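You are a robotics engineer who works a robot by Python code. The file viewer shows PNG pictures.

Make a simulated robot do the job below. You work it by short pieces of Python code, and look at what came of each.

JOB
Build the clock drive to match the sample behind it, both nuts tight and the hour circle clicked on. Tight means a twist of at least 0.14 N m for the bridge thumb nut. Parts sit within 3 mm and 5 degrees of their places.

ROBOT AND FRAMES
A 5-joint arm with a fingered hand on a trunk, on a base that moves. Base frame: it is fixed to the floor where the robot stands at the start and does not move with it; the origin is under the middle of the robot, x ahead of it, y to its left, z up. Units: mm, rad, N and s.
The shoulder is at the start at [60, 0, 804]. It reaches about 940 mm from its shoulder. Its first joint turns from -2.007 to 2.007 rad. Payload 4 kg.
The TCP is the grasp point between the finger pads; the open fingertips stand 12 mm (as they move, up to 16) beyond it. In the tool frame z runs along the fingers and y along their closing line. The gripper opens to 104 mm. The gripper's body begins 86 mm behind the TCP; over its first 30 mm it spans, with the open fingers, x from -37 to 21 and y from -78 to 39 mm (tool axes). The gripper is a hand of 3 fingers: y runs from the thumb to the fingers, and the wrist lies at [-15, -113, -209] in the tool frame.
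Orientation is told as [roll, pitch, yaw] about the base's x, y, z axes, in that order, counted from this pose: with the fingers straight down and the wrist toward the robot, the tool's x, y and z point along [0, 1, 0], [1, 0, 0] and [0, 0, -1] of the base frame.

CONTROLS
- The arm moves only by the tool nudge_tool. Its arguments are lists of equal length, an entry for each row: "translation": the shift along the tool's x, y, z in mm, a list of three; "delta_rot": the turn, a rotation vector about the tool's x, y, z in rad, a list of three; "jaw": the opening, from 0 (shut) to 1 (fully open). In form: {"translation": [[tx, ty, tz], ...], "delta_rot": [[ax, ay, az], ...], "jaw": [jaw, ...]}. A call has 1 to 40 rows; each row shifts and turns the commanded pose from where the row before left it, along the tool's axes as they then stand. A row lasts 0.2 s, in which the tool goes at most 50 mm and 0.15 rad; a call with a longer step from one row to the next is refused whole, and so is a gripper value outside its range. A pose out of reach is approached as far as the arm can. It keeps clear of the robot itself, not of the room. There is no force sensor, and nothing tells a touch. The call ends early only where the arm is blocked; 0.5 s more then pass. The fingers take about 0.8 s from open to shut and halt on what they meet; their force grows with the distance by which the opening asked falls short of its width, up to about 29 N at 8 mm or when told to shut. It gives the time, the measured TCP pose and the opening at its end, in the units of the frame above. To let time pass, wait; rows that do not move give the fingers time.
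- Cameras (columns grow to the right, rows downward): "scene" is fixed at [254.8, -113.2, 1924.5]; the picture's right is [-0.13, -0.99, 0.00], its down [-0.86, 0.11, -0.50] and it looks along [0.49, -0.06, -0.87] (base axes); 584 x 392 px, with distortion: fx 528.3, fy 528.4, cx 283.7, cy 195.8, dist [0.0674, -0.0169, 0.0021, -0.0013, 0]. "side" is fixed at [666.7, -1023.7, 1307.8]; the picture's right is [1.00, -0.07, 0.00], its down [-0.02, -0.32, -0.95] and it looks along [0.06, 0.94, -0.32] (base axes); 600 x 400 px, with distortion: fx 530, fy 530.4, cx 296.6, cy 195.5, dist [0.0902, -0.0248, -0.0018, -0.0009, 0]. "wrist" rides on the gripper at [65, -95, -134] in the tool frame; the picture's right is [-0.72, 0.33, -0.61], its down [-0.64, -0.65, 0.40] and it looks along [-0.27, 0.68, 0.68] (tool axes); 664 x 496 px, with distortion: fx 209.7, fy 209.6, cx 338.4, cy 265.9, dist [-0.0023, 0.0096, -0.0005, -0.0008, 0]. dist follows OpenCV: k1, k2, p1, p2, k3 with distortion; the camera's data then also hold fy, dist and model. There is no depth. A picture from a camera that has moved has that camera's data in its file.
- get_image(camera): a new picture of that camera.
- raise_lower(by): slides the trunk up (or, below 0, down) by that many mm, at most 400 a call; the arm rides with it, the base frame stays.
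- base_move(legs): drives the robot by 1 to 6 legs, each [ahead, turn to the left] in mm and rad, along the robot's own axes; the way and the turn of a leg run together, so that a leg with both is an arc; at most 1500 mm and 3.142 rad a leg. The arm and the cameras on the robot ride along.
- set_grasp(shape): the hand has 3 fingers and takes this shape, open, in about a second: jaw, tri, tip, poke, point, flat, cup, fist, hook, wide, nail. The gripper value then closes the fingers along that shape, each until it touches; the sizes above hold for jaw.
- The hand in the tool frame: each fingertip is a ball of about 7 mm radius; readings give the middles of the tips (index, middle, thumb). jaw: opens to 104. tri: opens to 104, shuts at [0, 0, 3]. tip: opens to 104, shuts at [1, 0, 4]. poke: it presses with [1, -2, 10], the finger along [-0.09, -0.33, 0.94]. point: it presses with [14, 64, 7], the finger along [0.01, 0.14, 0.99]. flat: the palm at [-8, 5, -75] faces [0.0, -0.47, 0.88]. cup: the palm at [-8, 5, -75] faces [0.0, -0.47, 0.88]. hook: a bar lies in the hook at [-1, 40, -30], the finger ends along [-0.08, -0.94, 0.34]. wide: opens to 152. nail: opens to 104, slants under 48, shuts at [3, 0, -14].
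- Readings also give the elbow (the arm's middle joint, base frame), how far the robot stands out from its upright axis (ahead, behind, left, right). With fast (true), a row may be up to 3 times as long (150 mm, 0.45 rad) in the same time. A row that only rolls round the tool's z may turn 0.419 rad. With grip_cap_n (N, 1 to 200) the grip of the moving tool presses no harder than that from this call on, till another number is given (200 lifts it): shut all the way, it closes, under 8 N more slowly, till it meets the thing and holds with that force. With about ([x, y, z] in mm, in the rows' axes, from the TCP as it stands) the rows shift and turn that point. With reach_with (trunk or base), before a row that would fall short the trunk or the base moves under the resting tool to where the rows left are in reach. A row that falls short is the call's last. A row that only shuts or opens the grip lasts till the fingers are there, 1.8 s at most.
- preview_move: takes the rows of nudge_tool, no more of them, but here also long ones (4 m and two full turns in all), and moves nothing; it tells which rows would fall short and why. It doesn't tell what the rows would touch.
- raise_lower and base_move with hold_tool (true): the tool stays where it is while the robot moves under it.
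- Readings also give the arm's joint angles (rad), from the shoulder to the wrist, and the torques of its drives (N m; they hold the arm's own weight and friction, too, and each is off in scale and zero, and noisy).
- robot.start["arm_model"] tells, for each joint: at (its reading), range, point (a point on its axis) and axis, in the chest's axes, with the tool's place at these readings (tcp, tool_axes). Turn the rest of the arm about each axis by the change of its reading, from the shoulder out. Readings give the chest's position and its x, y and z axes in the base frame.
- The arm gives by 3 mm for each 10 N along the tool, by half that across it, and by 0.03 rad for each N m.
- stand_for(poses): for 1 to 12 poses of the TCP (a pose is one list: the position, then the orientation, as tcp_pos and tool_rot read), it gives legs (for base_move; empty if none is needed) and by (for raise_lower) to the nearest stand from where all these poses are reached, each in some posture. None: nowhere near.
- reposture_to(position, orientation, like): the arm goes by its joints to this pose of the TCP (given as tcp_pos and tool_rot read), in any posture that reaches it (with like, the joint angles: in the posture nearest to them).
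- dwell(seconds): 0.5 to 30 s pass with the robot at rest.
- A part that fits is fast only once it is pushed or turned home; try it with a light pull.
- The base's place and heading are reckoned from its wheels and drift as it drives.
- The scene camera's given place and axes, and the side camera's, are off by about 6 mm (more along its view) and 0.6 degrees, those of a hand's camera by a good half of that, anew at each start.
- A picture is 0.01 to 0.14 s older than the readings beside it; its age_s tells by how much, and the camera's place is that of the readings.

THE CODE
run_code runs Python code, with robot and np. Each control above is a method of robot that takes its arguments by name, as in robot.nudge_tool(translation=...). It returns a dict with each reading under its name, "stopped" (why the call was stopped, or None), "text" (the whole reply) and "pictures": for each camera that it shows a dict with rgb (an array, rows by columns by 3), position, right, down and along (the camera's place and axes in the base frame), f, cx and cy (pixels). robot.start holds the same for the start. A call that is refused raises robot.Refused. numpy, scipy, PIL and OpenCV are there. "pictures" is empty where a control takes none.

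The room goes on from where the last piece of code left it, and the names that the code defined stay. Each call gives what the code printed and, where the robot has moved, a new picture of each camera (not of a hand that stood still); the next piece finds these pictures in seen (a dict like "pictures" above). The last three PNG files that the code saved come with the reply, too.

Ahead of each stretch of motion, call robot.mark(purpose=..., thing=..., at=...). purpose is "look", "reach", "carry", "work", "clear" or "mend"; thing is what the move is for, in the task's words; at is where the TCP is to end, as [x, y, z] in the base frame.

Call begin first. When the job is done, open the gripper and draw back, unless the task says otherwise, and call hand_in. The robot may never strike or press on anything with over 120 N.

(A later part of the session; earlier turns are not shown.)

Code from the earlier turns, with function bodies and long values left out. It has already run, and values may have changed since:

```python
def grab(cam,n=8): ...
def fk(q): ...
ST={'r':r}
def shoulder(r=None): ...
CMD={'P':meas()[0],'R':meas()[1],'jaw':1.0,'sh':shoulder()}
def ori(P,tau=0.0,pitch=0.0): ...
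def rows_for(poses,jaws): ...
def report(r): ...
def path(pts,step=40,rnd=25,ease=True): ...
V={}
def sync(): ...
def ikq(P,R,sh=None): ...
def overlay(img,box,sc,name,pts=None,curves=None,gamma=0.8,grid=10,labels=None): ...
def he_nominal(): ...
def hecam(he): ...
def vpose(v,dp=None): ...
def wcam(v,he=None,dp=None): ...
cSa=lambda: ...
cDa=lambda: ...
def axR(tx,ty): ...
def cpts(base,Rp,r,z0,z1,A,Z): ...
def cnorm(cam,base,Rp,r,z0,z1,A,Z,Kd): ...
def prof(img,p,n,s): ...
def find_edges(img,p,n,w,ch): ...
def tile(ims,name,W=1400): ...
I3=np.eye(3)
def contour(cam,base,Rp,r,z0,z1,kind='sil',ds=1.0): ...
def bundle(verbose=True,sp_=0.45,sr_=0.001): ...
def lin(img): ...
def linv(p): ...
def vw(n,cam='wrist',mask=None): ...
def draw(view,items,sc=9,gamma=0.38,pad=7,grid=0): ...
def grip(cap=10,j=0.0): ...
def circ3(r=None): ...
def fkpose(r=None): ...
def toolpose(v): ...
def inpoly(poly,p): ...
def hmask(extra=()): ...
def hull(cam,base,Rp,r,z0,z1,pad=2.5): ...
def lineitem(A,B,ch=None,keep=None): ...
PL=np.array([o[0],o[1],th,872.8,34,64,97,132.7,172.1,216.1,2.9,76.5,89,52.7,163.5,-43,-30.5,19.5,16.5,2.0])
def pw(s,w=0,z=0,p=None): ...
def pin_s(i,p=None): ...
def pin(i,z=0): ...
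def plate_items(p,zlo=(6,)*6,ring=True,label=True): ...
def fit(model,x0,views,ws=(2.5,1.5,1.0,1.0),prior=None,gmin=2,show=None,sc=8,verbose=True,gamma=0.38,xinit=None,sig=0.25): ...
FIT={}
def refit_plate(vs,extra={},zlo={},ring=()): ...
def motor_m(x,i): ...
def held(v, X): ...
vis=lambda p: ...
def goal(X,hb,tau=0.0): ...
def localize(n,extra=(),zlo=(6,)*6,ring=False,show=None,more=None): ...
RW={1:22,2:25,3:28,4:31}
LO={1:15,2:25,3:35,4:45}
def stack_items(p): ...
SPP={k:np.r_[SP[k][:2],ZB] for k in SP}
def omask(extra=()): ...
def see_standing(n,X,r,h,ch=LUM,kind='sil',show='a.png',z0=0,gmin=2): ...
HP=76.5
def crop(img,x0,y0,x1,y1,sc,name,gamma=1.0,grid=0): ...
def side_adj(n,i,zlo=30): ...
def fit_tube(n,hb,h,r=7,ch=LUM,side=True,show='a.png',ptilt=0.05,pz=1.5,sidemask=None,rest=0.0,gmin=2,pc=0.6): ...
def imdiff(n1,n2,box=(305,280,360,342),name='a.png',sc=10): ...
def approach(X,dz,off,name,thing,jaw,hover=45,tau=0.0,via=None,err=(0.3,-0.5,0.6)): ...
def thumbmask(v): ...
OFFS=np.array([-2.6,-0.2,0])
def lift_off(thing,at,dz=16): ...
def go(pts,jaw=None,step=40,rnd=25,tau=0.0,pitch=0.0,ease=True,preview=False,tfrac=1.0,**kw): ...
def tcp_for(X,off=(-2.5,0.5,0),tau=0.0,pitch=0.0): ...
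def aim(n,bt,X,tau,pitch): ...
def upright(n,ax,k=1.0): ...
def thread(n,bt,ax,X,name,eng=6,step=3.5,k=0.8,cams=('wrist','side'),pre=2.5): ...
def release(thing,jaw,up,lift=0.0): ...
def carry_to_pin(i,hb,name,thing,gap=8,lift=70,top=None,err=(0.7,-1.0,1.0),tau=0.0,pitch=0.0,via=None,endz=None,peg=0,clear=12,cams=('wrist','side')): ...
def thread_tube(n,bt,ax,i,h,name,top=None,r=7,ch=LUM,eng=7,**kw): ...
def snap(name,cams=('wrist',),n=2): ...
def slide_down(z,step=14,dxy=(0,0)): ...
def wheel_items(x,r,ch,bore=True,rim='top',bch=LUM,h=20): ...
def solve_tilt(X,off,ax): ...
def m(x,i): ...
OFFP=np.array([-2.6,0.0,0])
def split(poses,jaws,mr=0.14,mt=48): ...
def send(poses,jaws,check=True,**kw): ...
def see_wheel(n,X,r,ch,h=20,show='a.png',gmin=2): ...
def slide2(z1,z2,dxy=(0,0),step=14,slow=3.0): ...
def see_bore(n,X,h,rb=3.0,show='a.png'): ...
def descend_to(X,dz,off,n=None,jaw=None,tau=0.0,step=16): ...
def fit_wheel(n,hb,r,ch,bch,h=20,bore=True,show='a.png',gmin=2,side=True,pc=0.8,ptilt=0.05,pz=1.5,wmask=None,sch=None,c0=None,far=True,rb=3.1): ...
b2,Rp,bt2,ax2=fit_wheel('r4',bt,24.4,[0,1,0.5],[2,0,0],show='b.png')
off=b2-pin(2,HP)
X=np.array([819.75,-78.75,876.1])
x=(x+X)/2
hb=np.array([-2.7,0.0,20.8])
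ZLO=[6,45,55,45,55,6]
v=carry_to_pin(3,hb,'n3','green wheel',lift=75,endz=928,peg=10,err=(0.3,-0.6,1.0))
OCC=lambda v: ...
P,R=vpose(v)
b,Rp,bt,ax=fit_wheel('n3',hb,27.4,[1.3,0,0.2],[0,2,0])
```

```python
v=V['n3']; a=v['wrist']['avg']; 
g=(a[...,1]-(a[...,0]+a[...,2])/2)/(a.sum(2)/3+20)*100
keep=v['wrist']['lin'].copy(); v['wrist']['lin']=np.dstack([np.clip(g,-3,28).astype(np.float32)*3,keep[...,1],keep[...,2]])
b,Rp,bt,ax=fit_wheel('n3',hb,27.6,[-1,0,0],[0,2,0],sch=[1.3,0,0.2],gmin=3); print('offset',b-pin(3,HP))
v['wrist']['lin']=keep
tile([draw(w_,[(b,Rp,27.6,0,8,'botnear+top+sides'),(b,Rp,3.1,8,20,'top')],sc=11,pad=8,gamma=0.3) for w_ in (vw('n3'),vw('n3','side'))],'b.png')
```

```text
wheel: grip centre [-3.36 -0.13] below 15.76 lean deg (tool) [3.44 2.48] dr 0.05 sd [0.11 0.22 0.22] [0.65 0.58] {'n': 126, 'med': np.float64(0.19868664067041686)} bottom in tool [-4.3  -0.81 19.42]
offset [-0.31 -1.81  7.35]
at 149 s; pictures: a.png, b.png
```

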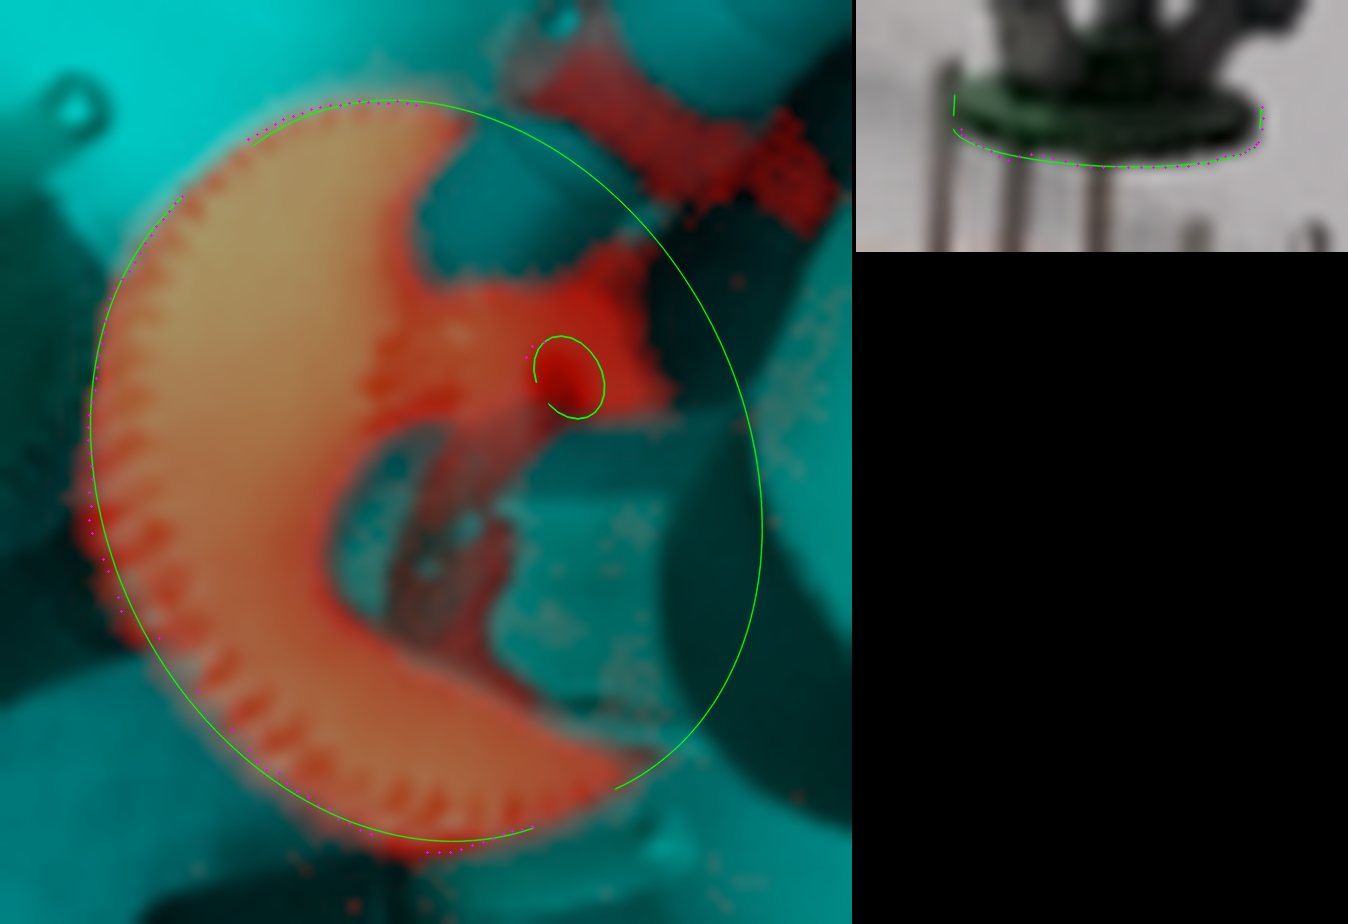

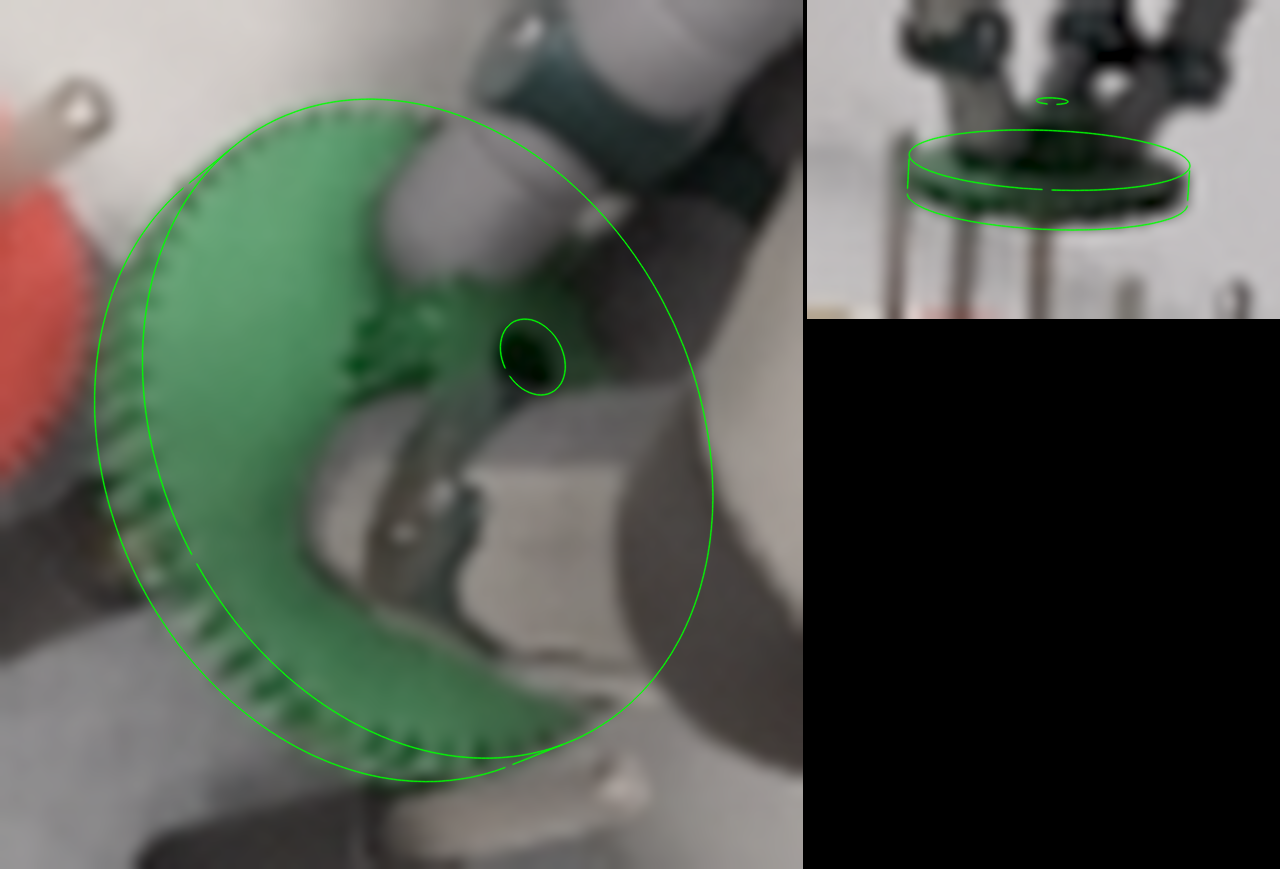

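```python
def greenfit(n,bt,show='b.png'):
    v=V[n]; a=v['wrist']['avg']; g=(a[...,1]-(a[...,0]+a[...,2])/2)/(a.sum(2)/3+20)*100
    keep=linv(v['wrist']).copy(); v['wrist']['lin']=np.dstack([np.clip(g,-3,28).astype(np.float32)*3,keep[...,1],keep[...,2]])
    out=fit_wheel(n,bt,27.6,[-1,0,0],[0,2,0],sch=[1.3,0,0.2],gmin=3,show=None); v['wrist']['lin']=keep
    b,Rp=out[:2]; tile([draw(w_,[(b,Rp,27.6,0,8,'botnear+top+sides'),(b,Rp,3.1,8,20,'top')],sc=9,pad=8,gamma=0.3) for w_ in (vw(n),vw(n,'side'))],show); return out
bt=np.array([-4.1,-1.0,19.5]); ax=np.array([0.05,0.04,-1])
v=thread('n3',bt,ax,pin(3,HP),'n4',eng=8)
P,R=vpose(v); localize('n4',[hull(wcam(v),P+R@bt,I3,28,0,20)]+OCC(v),zlo=ZLO)
b2,Rp,bt2,ax2=greenfit('n4',bt); off=b2-pin(3,HP); print('offset',off,'lean',np.degrees(Rp[:2,2]))
if off[2]<-4 and np.linalg.norm(off[:2])<1.4 and bt[2]-bt2[2]<1.8:
    lag=slide2(872+48+19.6,872+35+19.6+0.3); print('lag',lag,ST['r']['joint torques'])
    v=snap('n5',('wrist','side'))
    P,R=vpose(v); localize('n5',[hull(wcam(v),P+R@bt,I3,28,0,20)]+OCC(v),zlo=[6,45,55,80,55,6])
    P,R=vpose(v); print('height',(P+R@bt2)[2]-PL[3])
    tile([draw(w_,[(pin(3),I3,27.6,35,43,'botnear+top'),(pin(3),I3,3,43,55,'top')],sc=9,pad=12,gamma=0.3) for w_ in (vw('n5'),vw('n5','side'))],'a.png')
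```

```text
t 149.8 tcp [990.5  87.5 961.7] err [-0.23  0.    0.59] rot err(deg) [-0.12 -0.12 -0.09] w 9.1 stop None
loc n4 [ 0.14 -0.5   0.24] [ 0.02  0.01 -0.03] sd [0.07 0.07 0.16] {'n': 367, 'med': np.float64(0.11664299520982942)} err [-0.12 -0.63  0.28]
wheel: grip centre [-4.07 -0.65] below 14.6 lean deg (tool) [0.45 2.01] dr 0.04 sd [0.11 0.19 0.24] [0.7  0.71] {'n': 124, 'med': np.float64(0.2118433976598124)} bottom in tool [-4.18 -1.17 18.29]
offset [-0.24 -0.23 -5.48] lean [ 0.89 -1.37]
t 151.9 tcp [989.4  87.1 925.9] err [-1.33 -0.4  -0.72] rot err(deg) [ 0.06 -0.18 -0.14] w 9.1 stop None
lag -1.0 [1.4, -21.66, 0.38, -5.99, -0.07, -0.68, -0.04]
loc n5 [ 0.21 -0.21  0.45] [ 0.04  0.01 -0.06] sd [0.04 0.05 0.12] {'n': 445, 'med': np.float64(0.13828435989636706)} err [-0.44 -1.01  0.98]
height 37.22592502768589
at 152 s; pictures: scene, wrist, side, b.png, a.png
```

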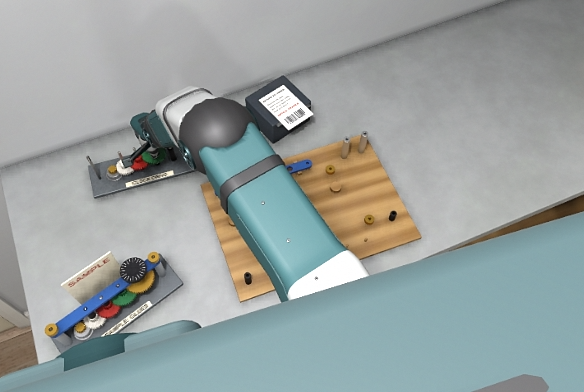

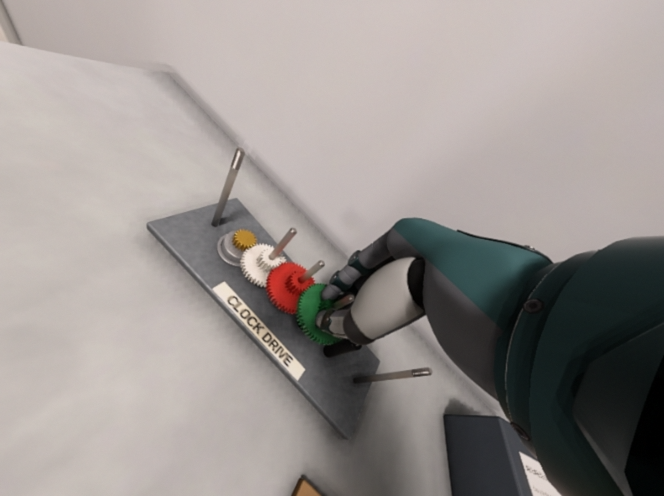

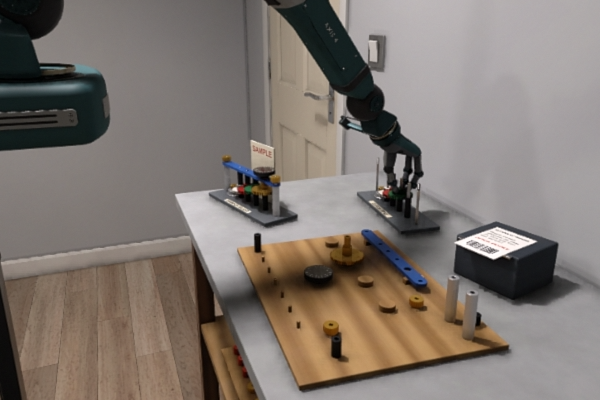

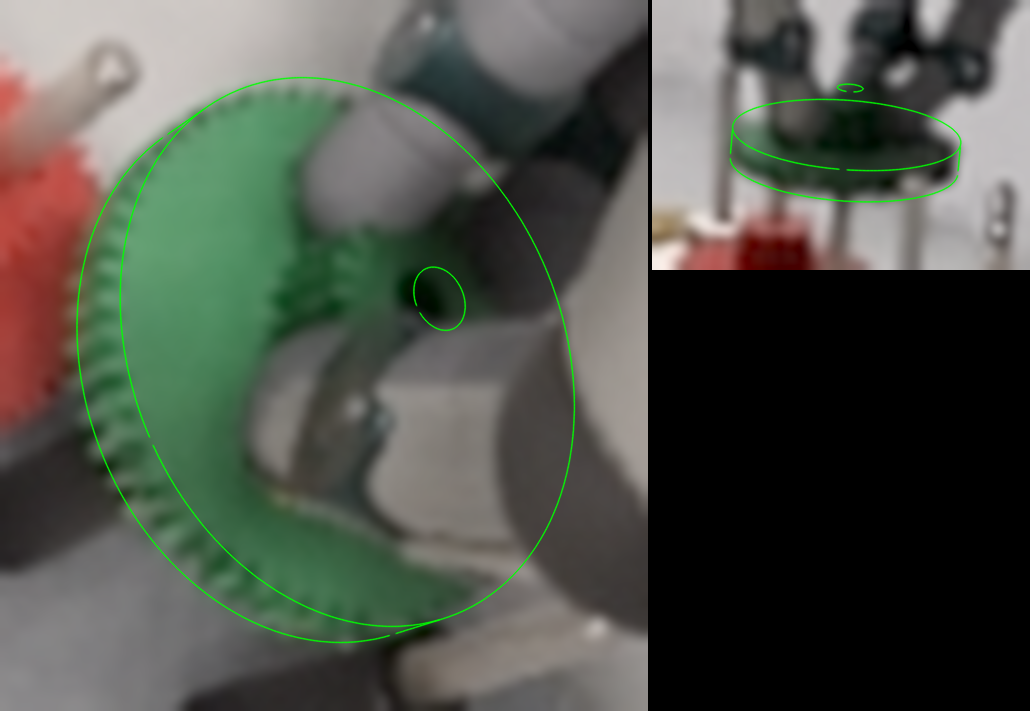

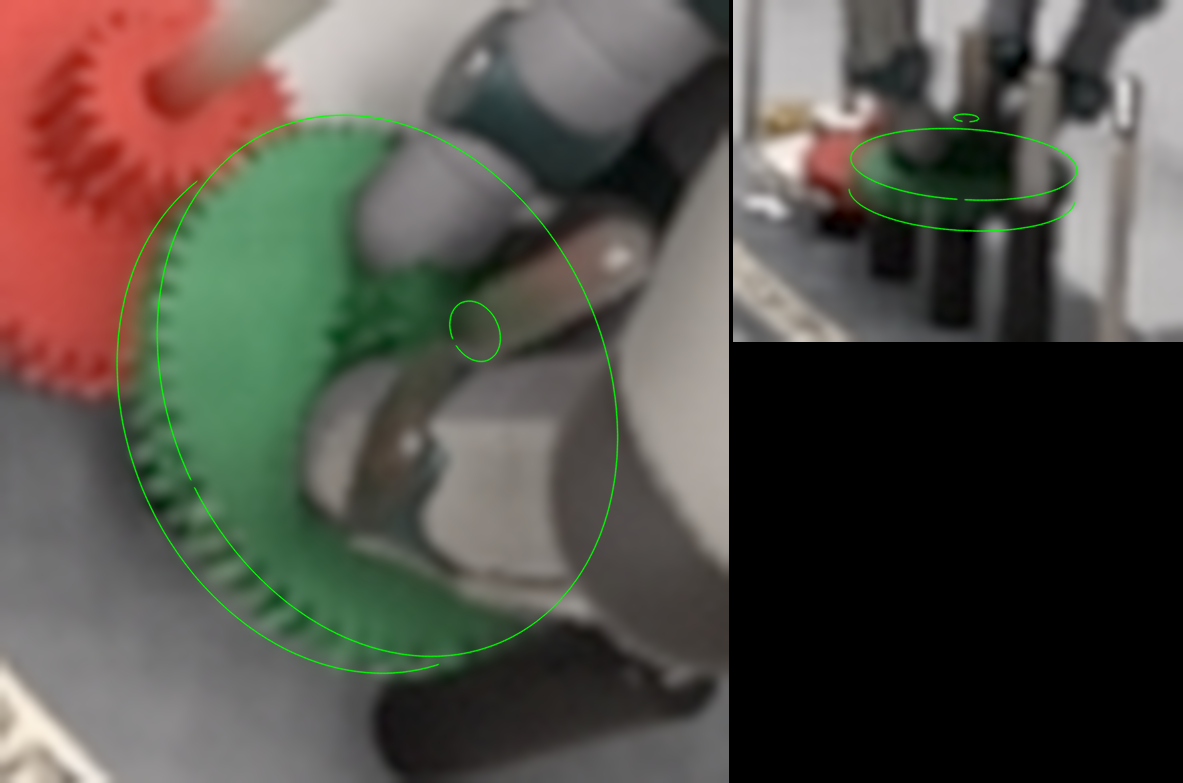

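```python
release('green wheel',0.27,60,lift=0)
X=np.array([831.25,-158.55,876.2]); P=CMD['P']
approach(X,24.2,OFFP,'q1','brass wheel',0.3,hover=55,via=[P+[0,0,70],np.r_[X[:2]+[40,55],990]])
x=see_bore('q1',X,43)
it=[(X,I3,30.5,0,8,'botnear+top'),(X,I3,9,8,25,'botnear+top'),(X,I3,6,25,43,'botnear+top')]
tile([draw(vw('q1'),it,sc=9),draw(vw('n5','side'),it,sc=14),draw(vw('w6'),it,sc=6),draw((cSa(),lin(grab('scene',2)['avg'])),[(pin(3),I3,28,35,43,'botnear+top'),(pin(3),I3,10,43,55,'top'),(pin(2),I3,25,25,33,'botnear+topnear')],sc=11,pad=12,gamma=0.4)],'b.png')
```

```text
t 156.4 tcp [ 830.1 -156.   956.6] err [-0.48 -0.52  1.8 ] rot err(deg) [-0.4  -0.    0.02] w 31.5 stop None
err [-0.05 -0.76  1.91]
seen [ 832.1  -158.39  876.23] vs known [0.85 0.16 0.03] sd [0.26 0.19 0.3 ] {'n': 17, 'med': np.float64(0.15982564512815858)}
at 156 s; pictures: scene, wrist, side, a.png, b.png
```

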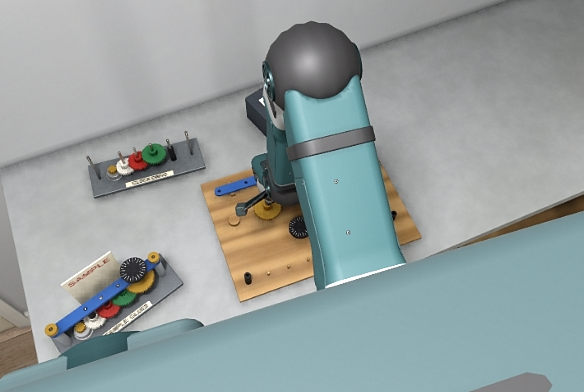

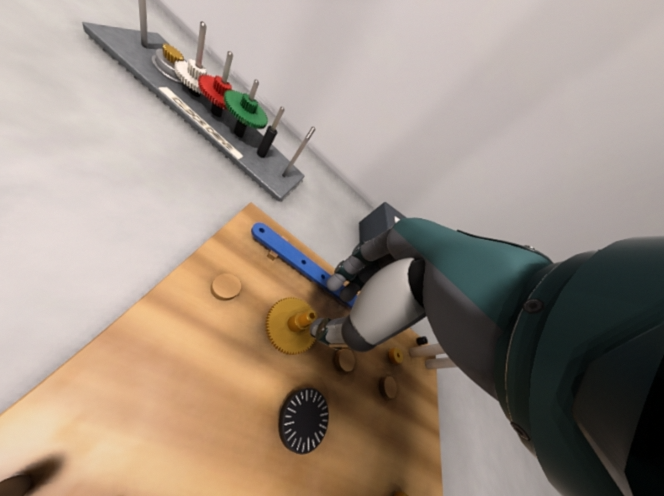

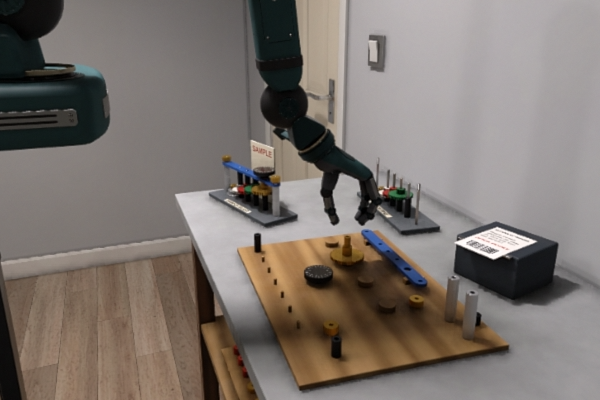

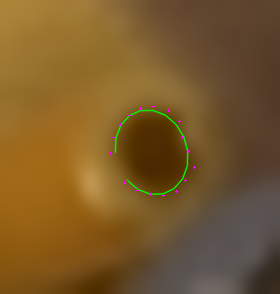

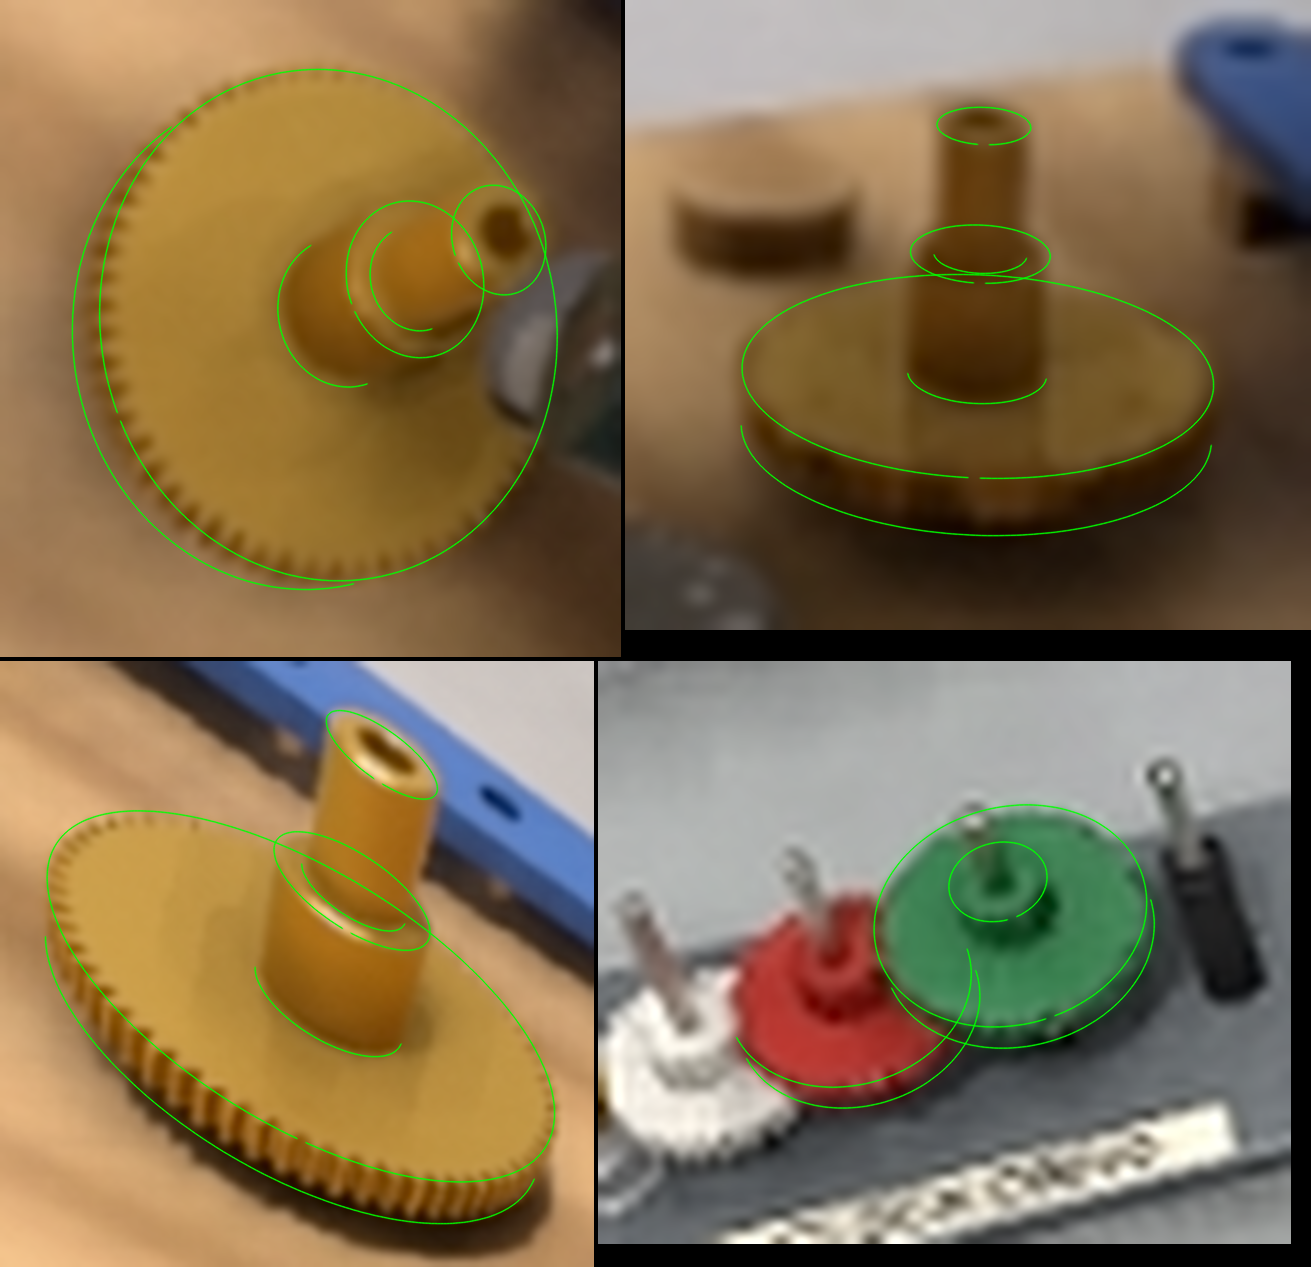

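```python
x=(x+X)/2
descend_to(x,23.3,OFFP,jaw=0.28)
grip(11); print(circ3())
v=snap('q2',('wrist','side')); hb=held(v,x); print('in tool',hb)
assert 8<ST['r']['gripper_width']<19
hb=np.r_[(hb[:2]+circ3()[0])/2,hb[2]]; ZLO=[6,45,55,65,55,6]
v=carry_to_pin(4,hb,'q3','brass wheel',lift=75,endz=940,peg=10,err=(0.3,-0.6,0.0))
OCC=lambda v:[hull(wcam(v),pin(1),I3,22,15,35),hull(wcam(v),pin(2),I3,25,25,45),hull(wcam(v),pin(3),I3,28,35,55)]
P,R=vpose(v); localize('q3',[hull(wcam(v),P+R@hb,I3,31,0,43)]+OCC(v),zlo=ZLO)
P,R=vpose(v); b=P+R@hb
it=[(b,I3,30.5,0,8,'botnear+top'),(b,I3,9,8,25,'botnear+top'),(b,I3,6,25,43,'botnear+top'),(b,I3,3.2,25,43,'top')]
tile([draw(vw('q3'),it,sc=11),draw(vw('q3','side'),it,sc=14)],'b.png')
```

```text
t 157.9 tcp [ 831.6 -157.   897.8] err [ 0.4  -1.3  -0.81] rot err(deg) [-0.17  0.06  0.1 ] w 27.7 stop None
t 159.7 tcp [ 831.4 -157.1  897.8] err [ 0.2  -1.4  -0.81] rot err(deg) [-0.17  0.06  0.1 ] w 9.7 stop None
[[6.1, 8.7, 4.3], [-10.9, 8.0, 3.3], [0.2, -17.1, 3.2]]
(array([-1.93, -3.04]), np.float64(14.222517765738502))
in tool [-1.63  0.25 21.66]
t 163.0 tcp [998.9  48.7 977.7] err [-0.02  0.67 -0.38] rot err(deg) [-0.23 -0.06 -0.01] w 10.9 stop None
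[[7.6, 8.9, 4.5], [-10.9, 8.0, 3.3], [1.4, -16.2, 2.2]] (array([-1.13, -2.26]), np.float64(14.167969638459711))
loc q3 [ 0.14 -0.49  0.38] [-0.01 -0.    0.  ] sd [0.11 0.12 0.24] {'n': 331, 'med': np.float64(0.09773142614911519)} err [ 0.24 -0.3  -0.18]
at 163 s; pictures: scene, wrist, side, b.png
```

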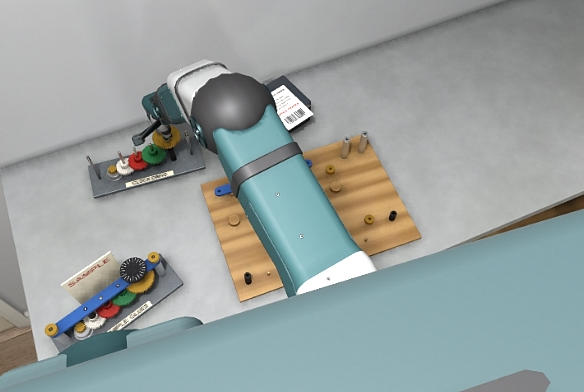

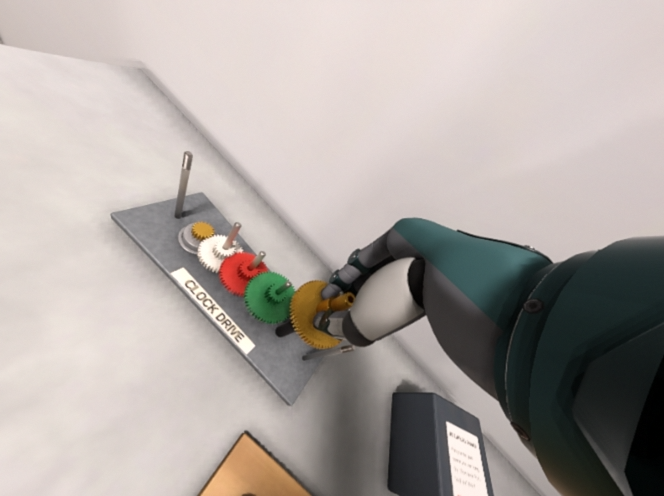

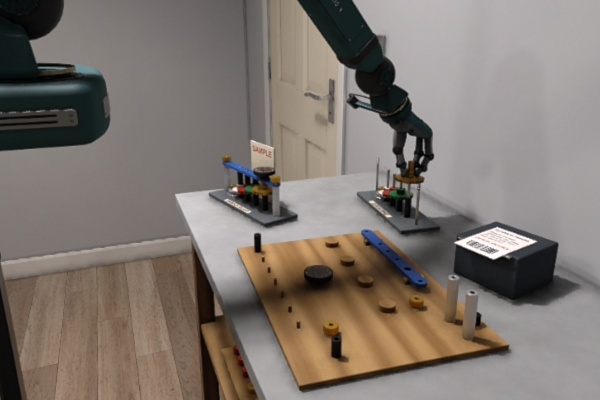

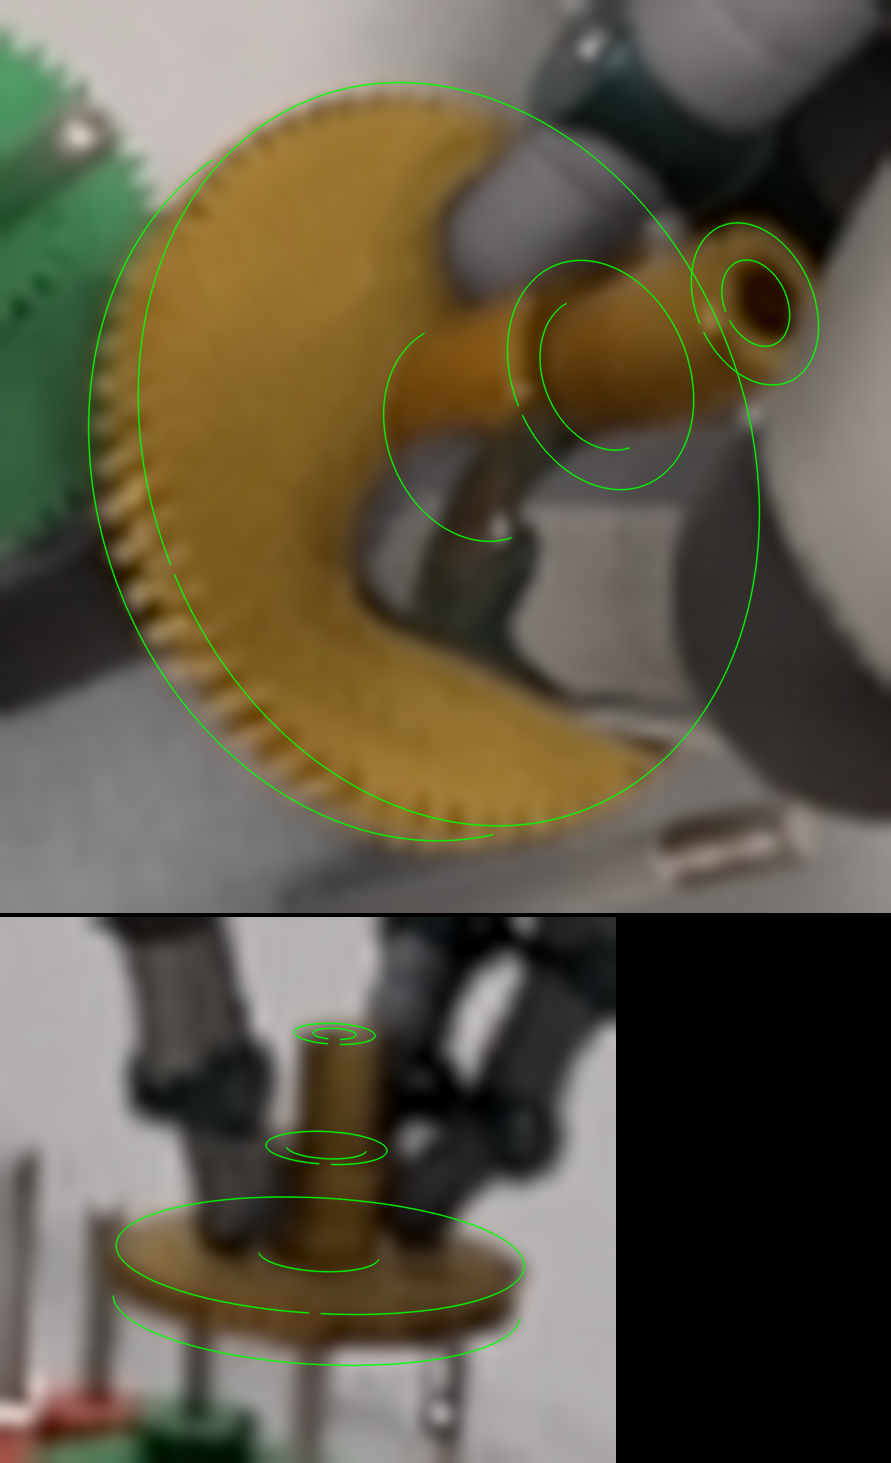

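```python
def brassfit(n,bt,show='b.png'):
    v=V[n]; a=v['wrist']['avg']; g=(a[...,0]-a[...,2])/(a.sum(2)/3+30)*100
    keep=linv(v['wrist']).copy(); v['wrist']['lin']=np.dstack([np.clip(g,5,60).astype(np.float32)*1.5,keep[...,1],keep[...,0]])
    tm=thumbmask(v); wm=lambda p: tm(p)|((p[:,0]>344)&(p[:,1]<304)&(p[:,0]<357))
    out=fit_wheel(n,bt,30.6,[-1,0,0],[0,0,1.5],h=43,sch=[0,0.3,1],gmin=3,show=None,wmask=wm,rb=3.3); v['wrist']['lin']=keep
    b,Rp=out[:2]; it=[(b,Rp,30.6,0,8,'botnear+top'),(b,Rp,9,8,25,'botnear+top'),(b,Rp,6,25,43,'botnear+top'),(b,Rp,3.2,25,43,'top')]
    tile([draw(w_,it,sc=9,pad=8,gamma=0.3) for w_ in (vw(n),vw(n,'side'))],show); return out
b,Rp,bt,ax=brassfit('q3',hb); print('offset',b-pin(4,HP))
```

```text
wheel: grip centre [-1.73 -2.3 ] below 16.58 lean deg (tool) [0.07 1.45] dr -0.13 sd [0.1  0.13 0.16] [0.25 0.25] {'n': 173, 'med': np.float64(0.18123279934848943)} bottom in tool [-1.75 -2.72 20.27]
offset [-1.23 -0.21  9.2 ]
at 163 s; pictures: b.png
```

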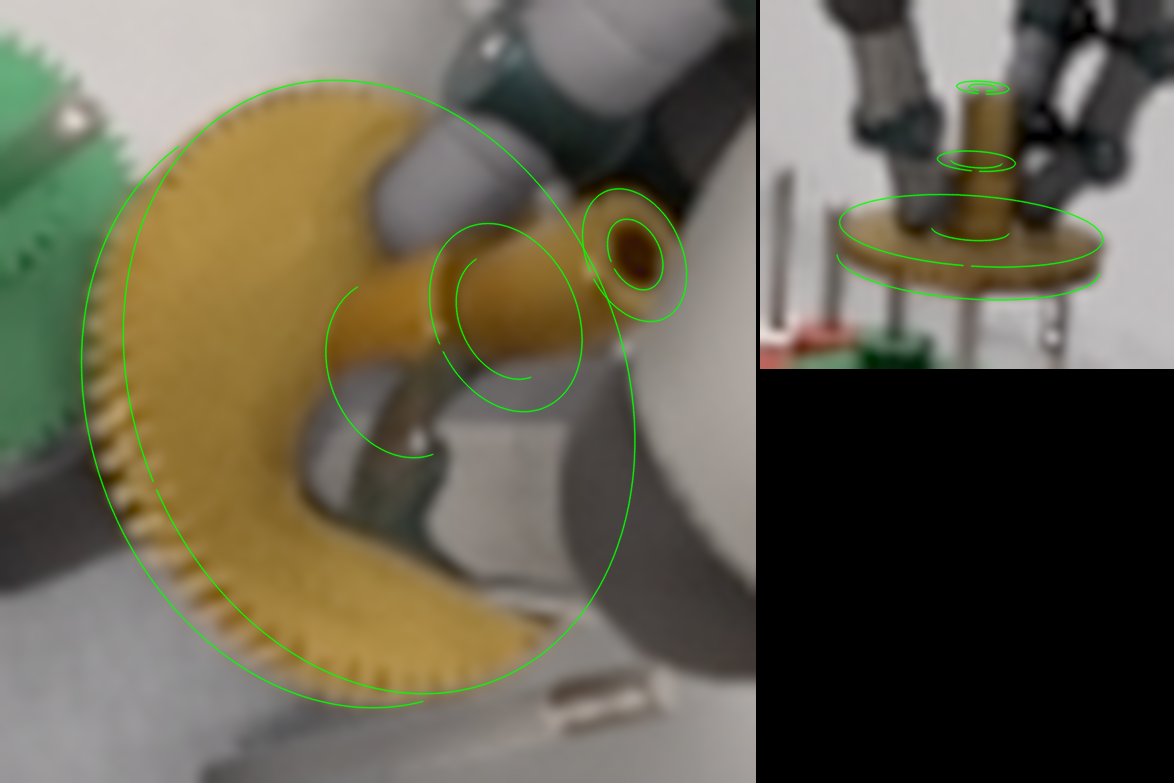

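```python
bt=np.array([-1.8,-2.5,20.6])
v=thread('q3',bt,ax,pin(4,HP),'q4',eng=7.5)
P,R=vpose(v); localize('q4',[hull(wcam(v),P+R@bt,I3,31,0,43)]+OCC(v),zlo=ZLO)
b2,Rp,bt2,ax2=brassfit('q4',bt); off=b2-pin(4,HP); print('offset',off,'lean',np.degrees(Rp[:2,2]))
if off[2]<-4 and np.linalg.norm(off[:2])<1.4 and bt[2]-bt2[2]<1.8:
    lag=slide2(872+58+20.6,872+45+20.6,step=6); print('lag',lag,ST['r']['joint torques'])
    v=snap('q5',('wrist','side'))
    P,R=vpose(v); localize('q5',[hull(wcam(v),P+R@bt,I3,31,0,43)]+OCC(v),zlo=[6,45,55,65,80,6])
    P,R=vpose(v); print('height',(P+R@bt2)[2]-PL[3])
    tile([draw(w_,[(pin(4,45),I3,30.6,0,8,'botnear+top'),(pin(4,45),I3,6,25,43,'top')],sc=9,pad=12,gamma=0.3) for w_ in (vw('q5'),vw('q5','side'))],'a.png')
```

```text
t 164.3 tcp [999.6  48.  962.3] err [-0.01  0.    0.55] rot err(deg) [-0.   -0.12 -0.16] w 10.9 stop None
loc q4 [-0.23 -0.68  0.1 ] [-0.    0.01 -0.04] sd [0.11 0.11 0.23] {'n': 354, 'med': np.float64(0.11102074134202311)} err [ 0.02 -1.18  0.56]
wheel: grip centre [-1.23 -2.41] below 16.47 lean deg (tool) [-2.97  1.36] dr -0.2 sd [0.12 0.15 0.19] [0.3  0.29] {'n': 159, 'med': np.float64(0.20421527623935387)} bottom in tool [-0.38 -2.8  20.15]
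offset [-1.12  0.24 -6.29] lean [ 1.53 -2.52]
t 166.8 tcp [999.5  47.8 937.7] err [-0.11 -0.2   0.66] rot err(deg) [-0.12 -0.24 -0.16] w 10.5 stop None
lag 0.10000000000002274 [1.3, -22.27, 0.19, -7.09, -0.05, -0.87, -0.02]
loc q5 [-0.27 -1.05  0.01] [ 0.01  0.02 -0.05] sd [0.1  0.09 0.21] {'n': 404, 'med': np.float64(0.1382867629509003)} err [-0.28 -0.91  1.25]
height 46.17452590028279
at 167 s; pictures: scene, wrist, side, b.png, a.png
```

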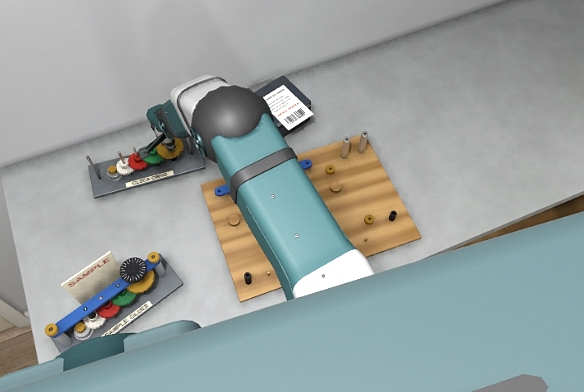

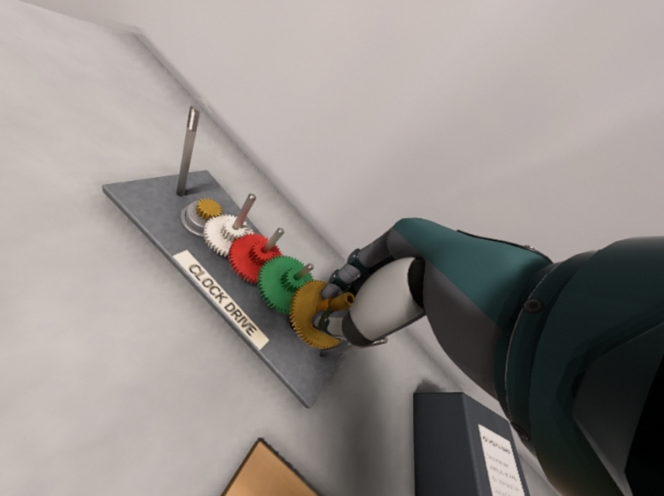

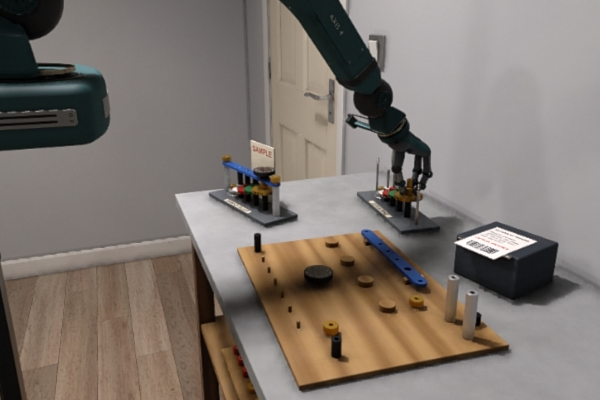

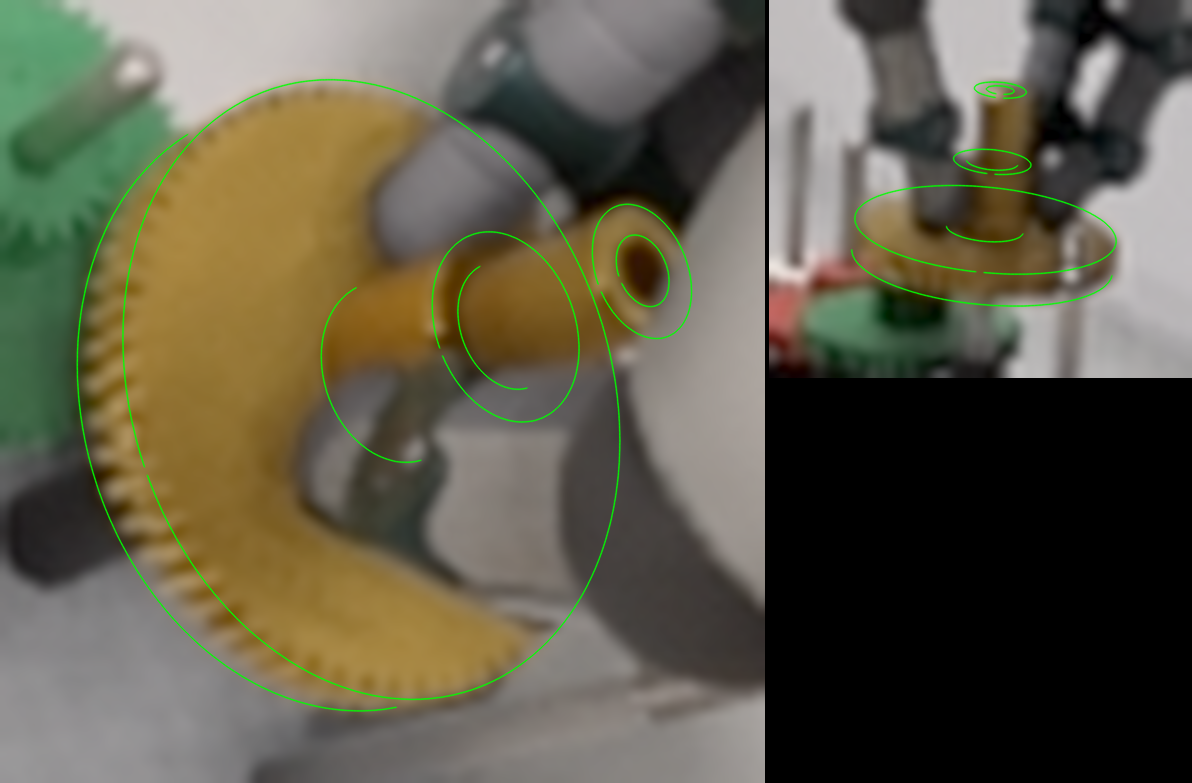

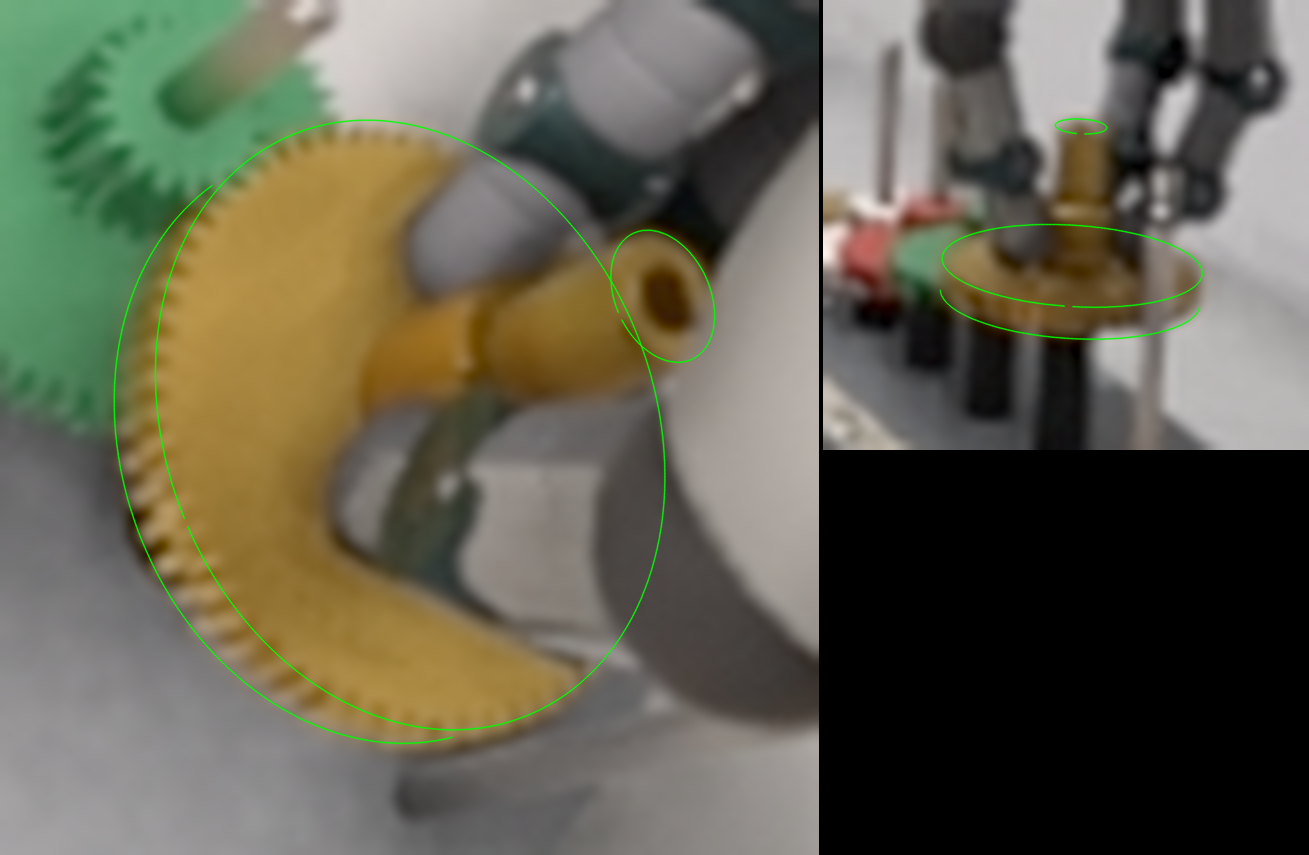

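```python
release('brass wheel',0.28,50)
X=SPP['A']; P=CMD['P']
approach(X,32.0,OFFS,'s1','35 mm upper spacer',0.28,hover=38,via=[P+[0,0,62],np.r_[X[:2]+[85,10],985]])
x=see_standing('s1',X,7,35)
assert np.linalg.norm((x-X)[:2])<2 and FIT['med']<0.25
x=(x+X)/2
descend_to(x,32.0,OFFS,jaw=0.24)
grip(5); print(circ3())
v=snap('s2',('wrist',)); hb=held(v,x); print('part in tool',hb)
assert 1<ST['r']['gripper_width']<13
hb=np.array([-3.2,-0.2,hb[2]-0.7]); ZLO=[6,40,50,60,80,6]
OCC=lambda v:[hull(wcam(v),pin(i),I3,RW[i],LO[i],LO[i]+8) for i in (1,2,3,4)]+[hull(wcam(v),pin(i),I3,10,LO[i],LO[i]+20) for i in (1,2,3)]+[hull(wcam(v),pin(4),I3,9,45,88)]
v=carry_to_pin(1,hb,'s3','35 mm upper spacer',lift=42,via=[[745,-70,1005]],endz=940,peg=16,err=(0.3,-0.6,0.6))
P,R=vpose(v); localize('s3',[hull(wcam(v),P+R@hb,I3,7,0,35)]+OCC(v),zlo=ZLO)
b,Rp,bt,ax=fit_tube('s3',hb,35,show='b.png'); print('offset',b-pin(1,HP))
```

```text
t 171.1 tcp [668.3 -95.  937.7] err [ 0.19 -0.06  0.1 ] rot err(deg) [-0.    0.06  0.18] w 31.0 stop None
err [-0.19  0.29  0.1 ]
seen [669.39 -98.01 868.22] vs known [ 0.16 -0.09  0.02] sd [0.23 0.08 0.33] {'n': 52, 'med': np.float64(0.06175311936602692)}
t 172.6 tcp [668.4 -94.5 900.2] err [0.01 0.79 0.89] rot err(deg) [-0.17  0.23  0.22] w 22.3 stop None
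t 174.0 tcp [668.3 -94.6 900.3] err [-0.09  0.69  0.99] rot err(deg) [-0.17  0.23  0.22] w 3.8 stop None
[[6.4, 9.0, 4.8], [-10.7, 10.3, 4.6], [0.7, -12.4, 3.4]]
(array([-2.88,  0.01]), np.float64(12.920006643315666))
part in tool [-3.07  0.32 32.43]
t 178.3 tcp [978.4 154.9 987.2] err [ 0.78 -0.05 -0.35] rot err(deg) [-0.   -0.29 -0.16] w 6.2 stop None
[[5.6, 9.7, 4.0], [-10.7, 10.2, 4.3], [1.8, -10.5, 3.0]] (array([-2.83,  0.83]), np.float64(12.237943436572888))
loc s3 [ 0.63 -0.18  0.44] [ 0.   -0.02 -0.04] sd [0.11 0.1  0.22] {'n': 294, 'med': np.float64(0.09834546962121676)} err [ 0.89 -0.58  0.39]
tube: grip centre [-3.31  1.06] below 27.21 lean deg (tool) [1.94 0.72] sd [0.49 0.46 0.31] [1.24 1.18] {'n': 45, 'med': np.float64(0.09138958251728442)} bottom in tool [-4.23  0.72 30.89]
offset [ 1.99 -0.49  8.65]
at 178 s; pictures: scene, wrist, side, a.png, b.png
```

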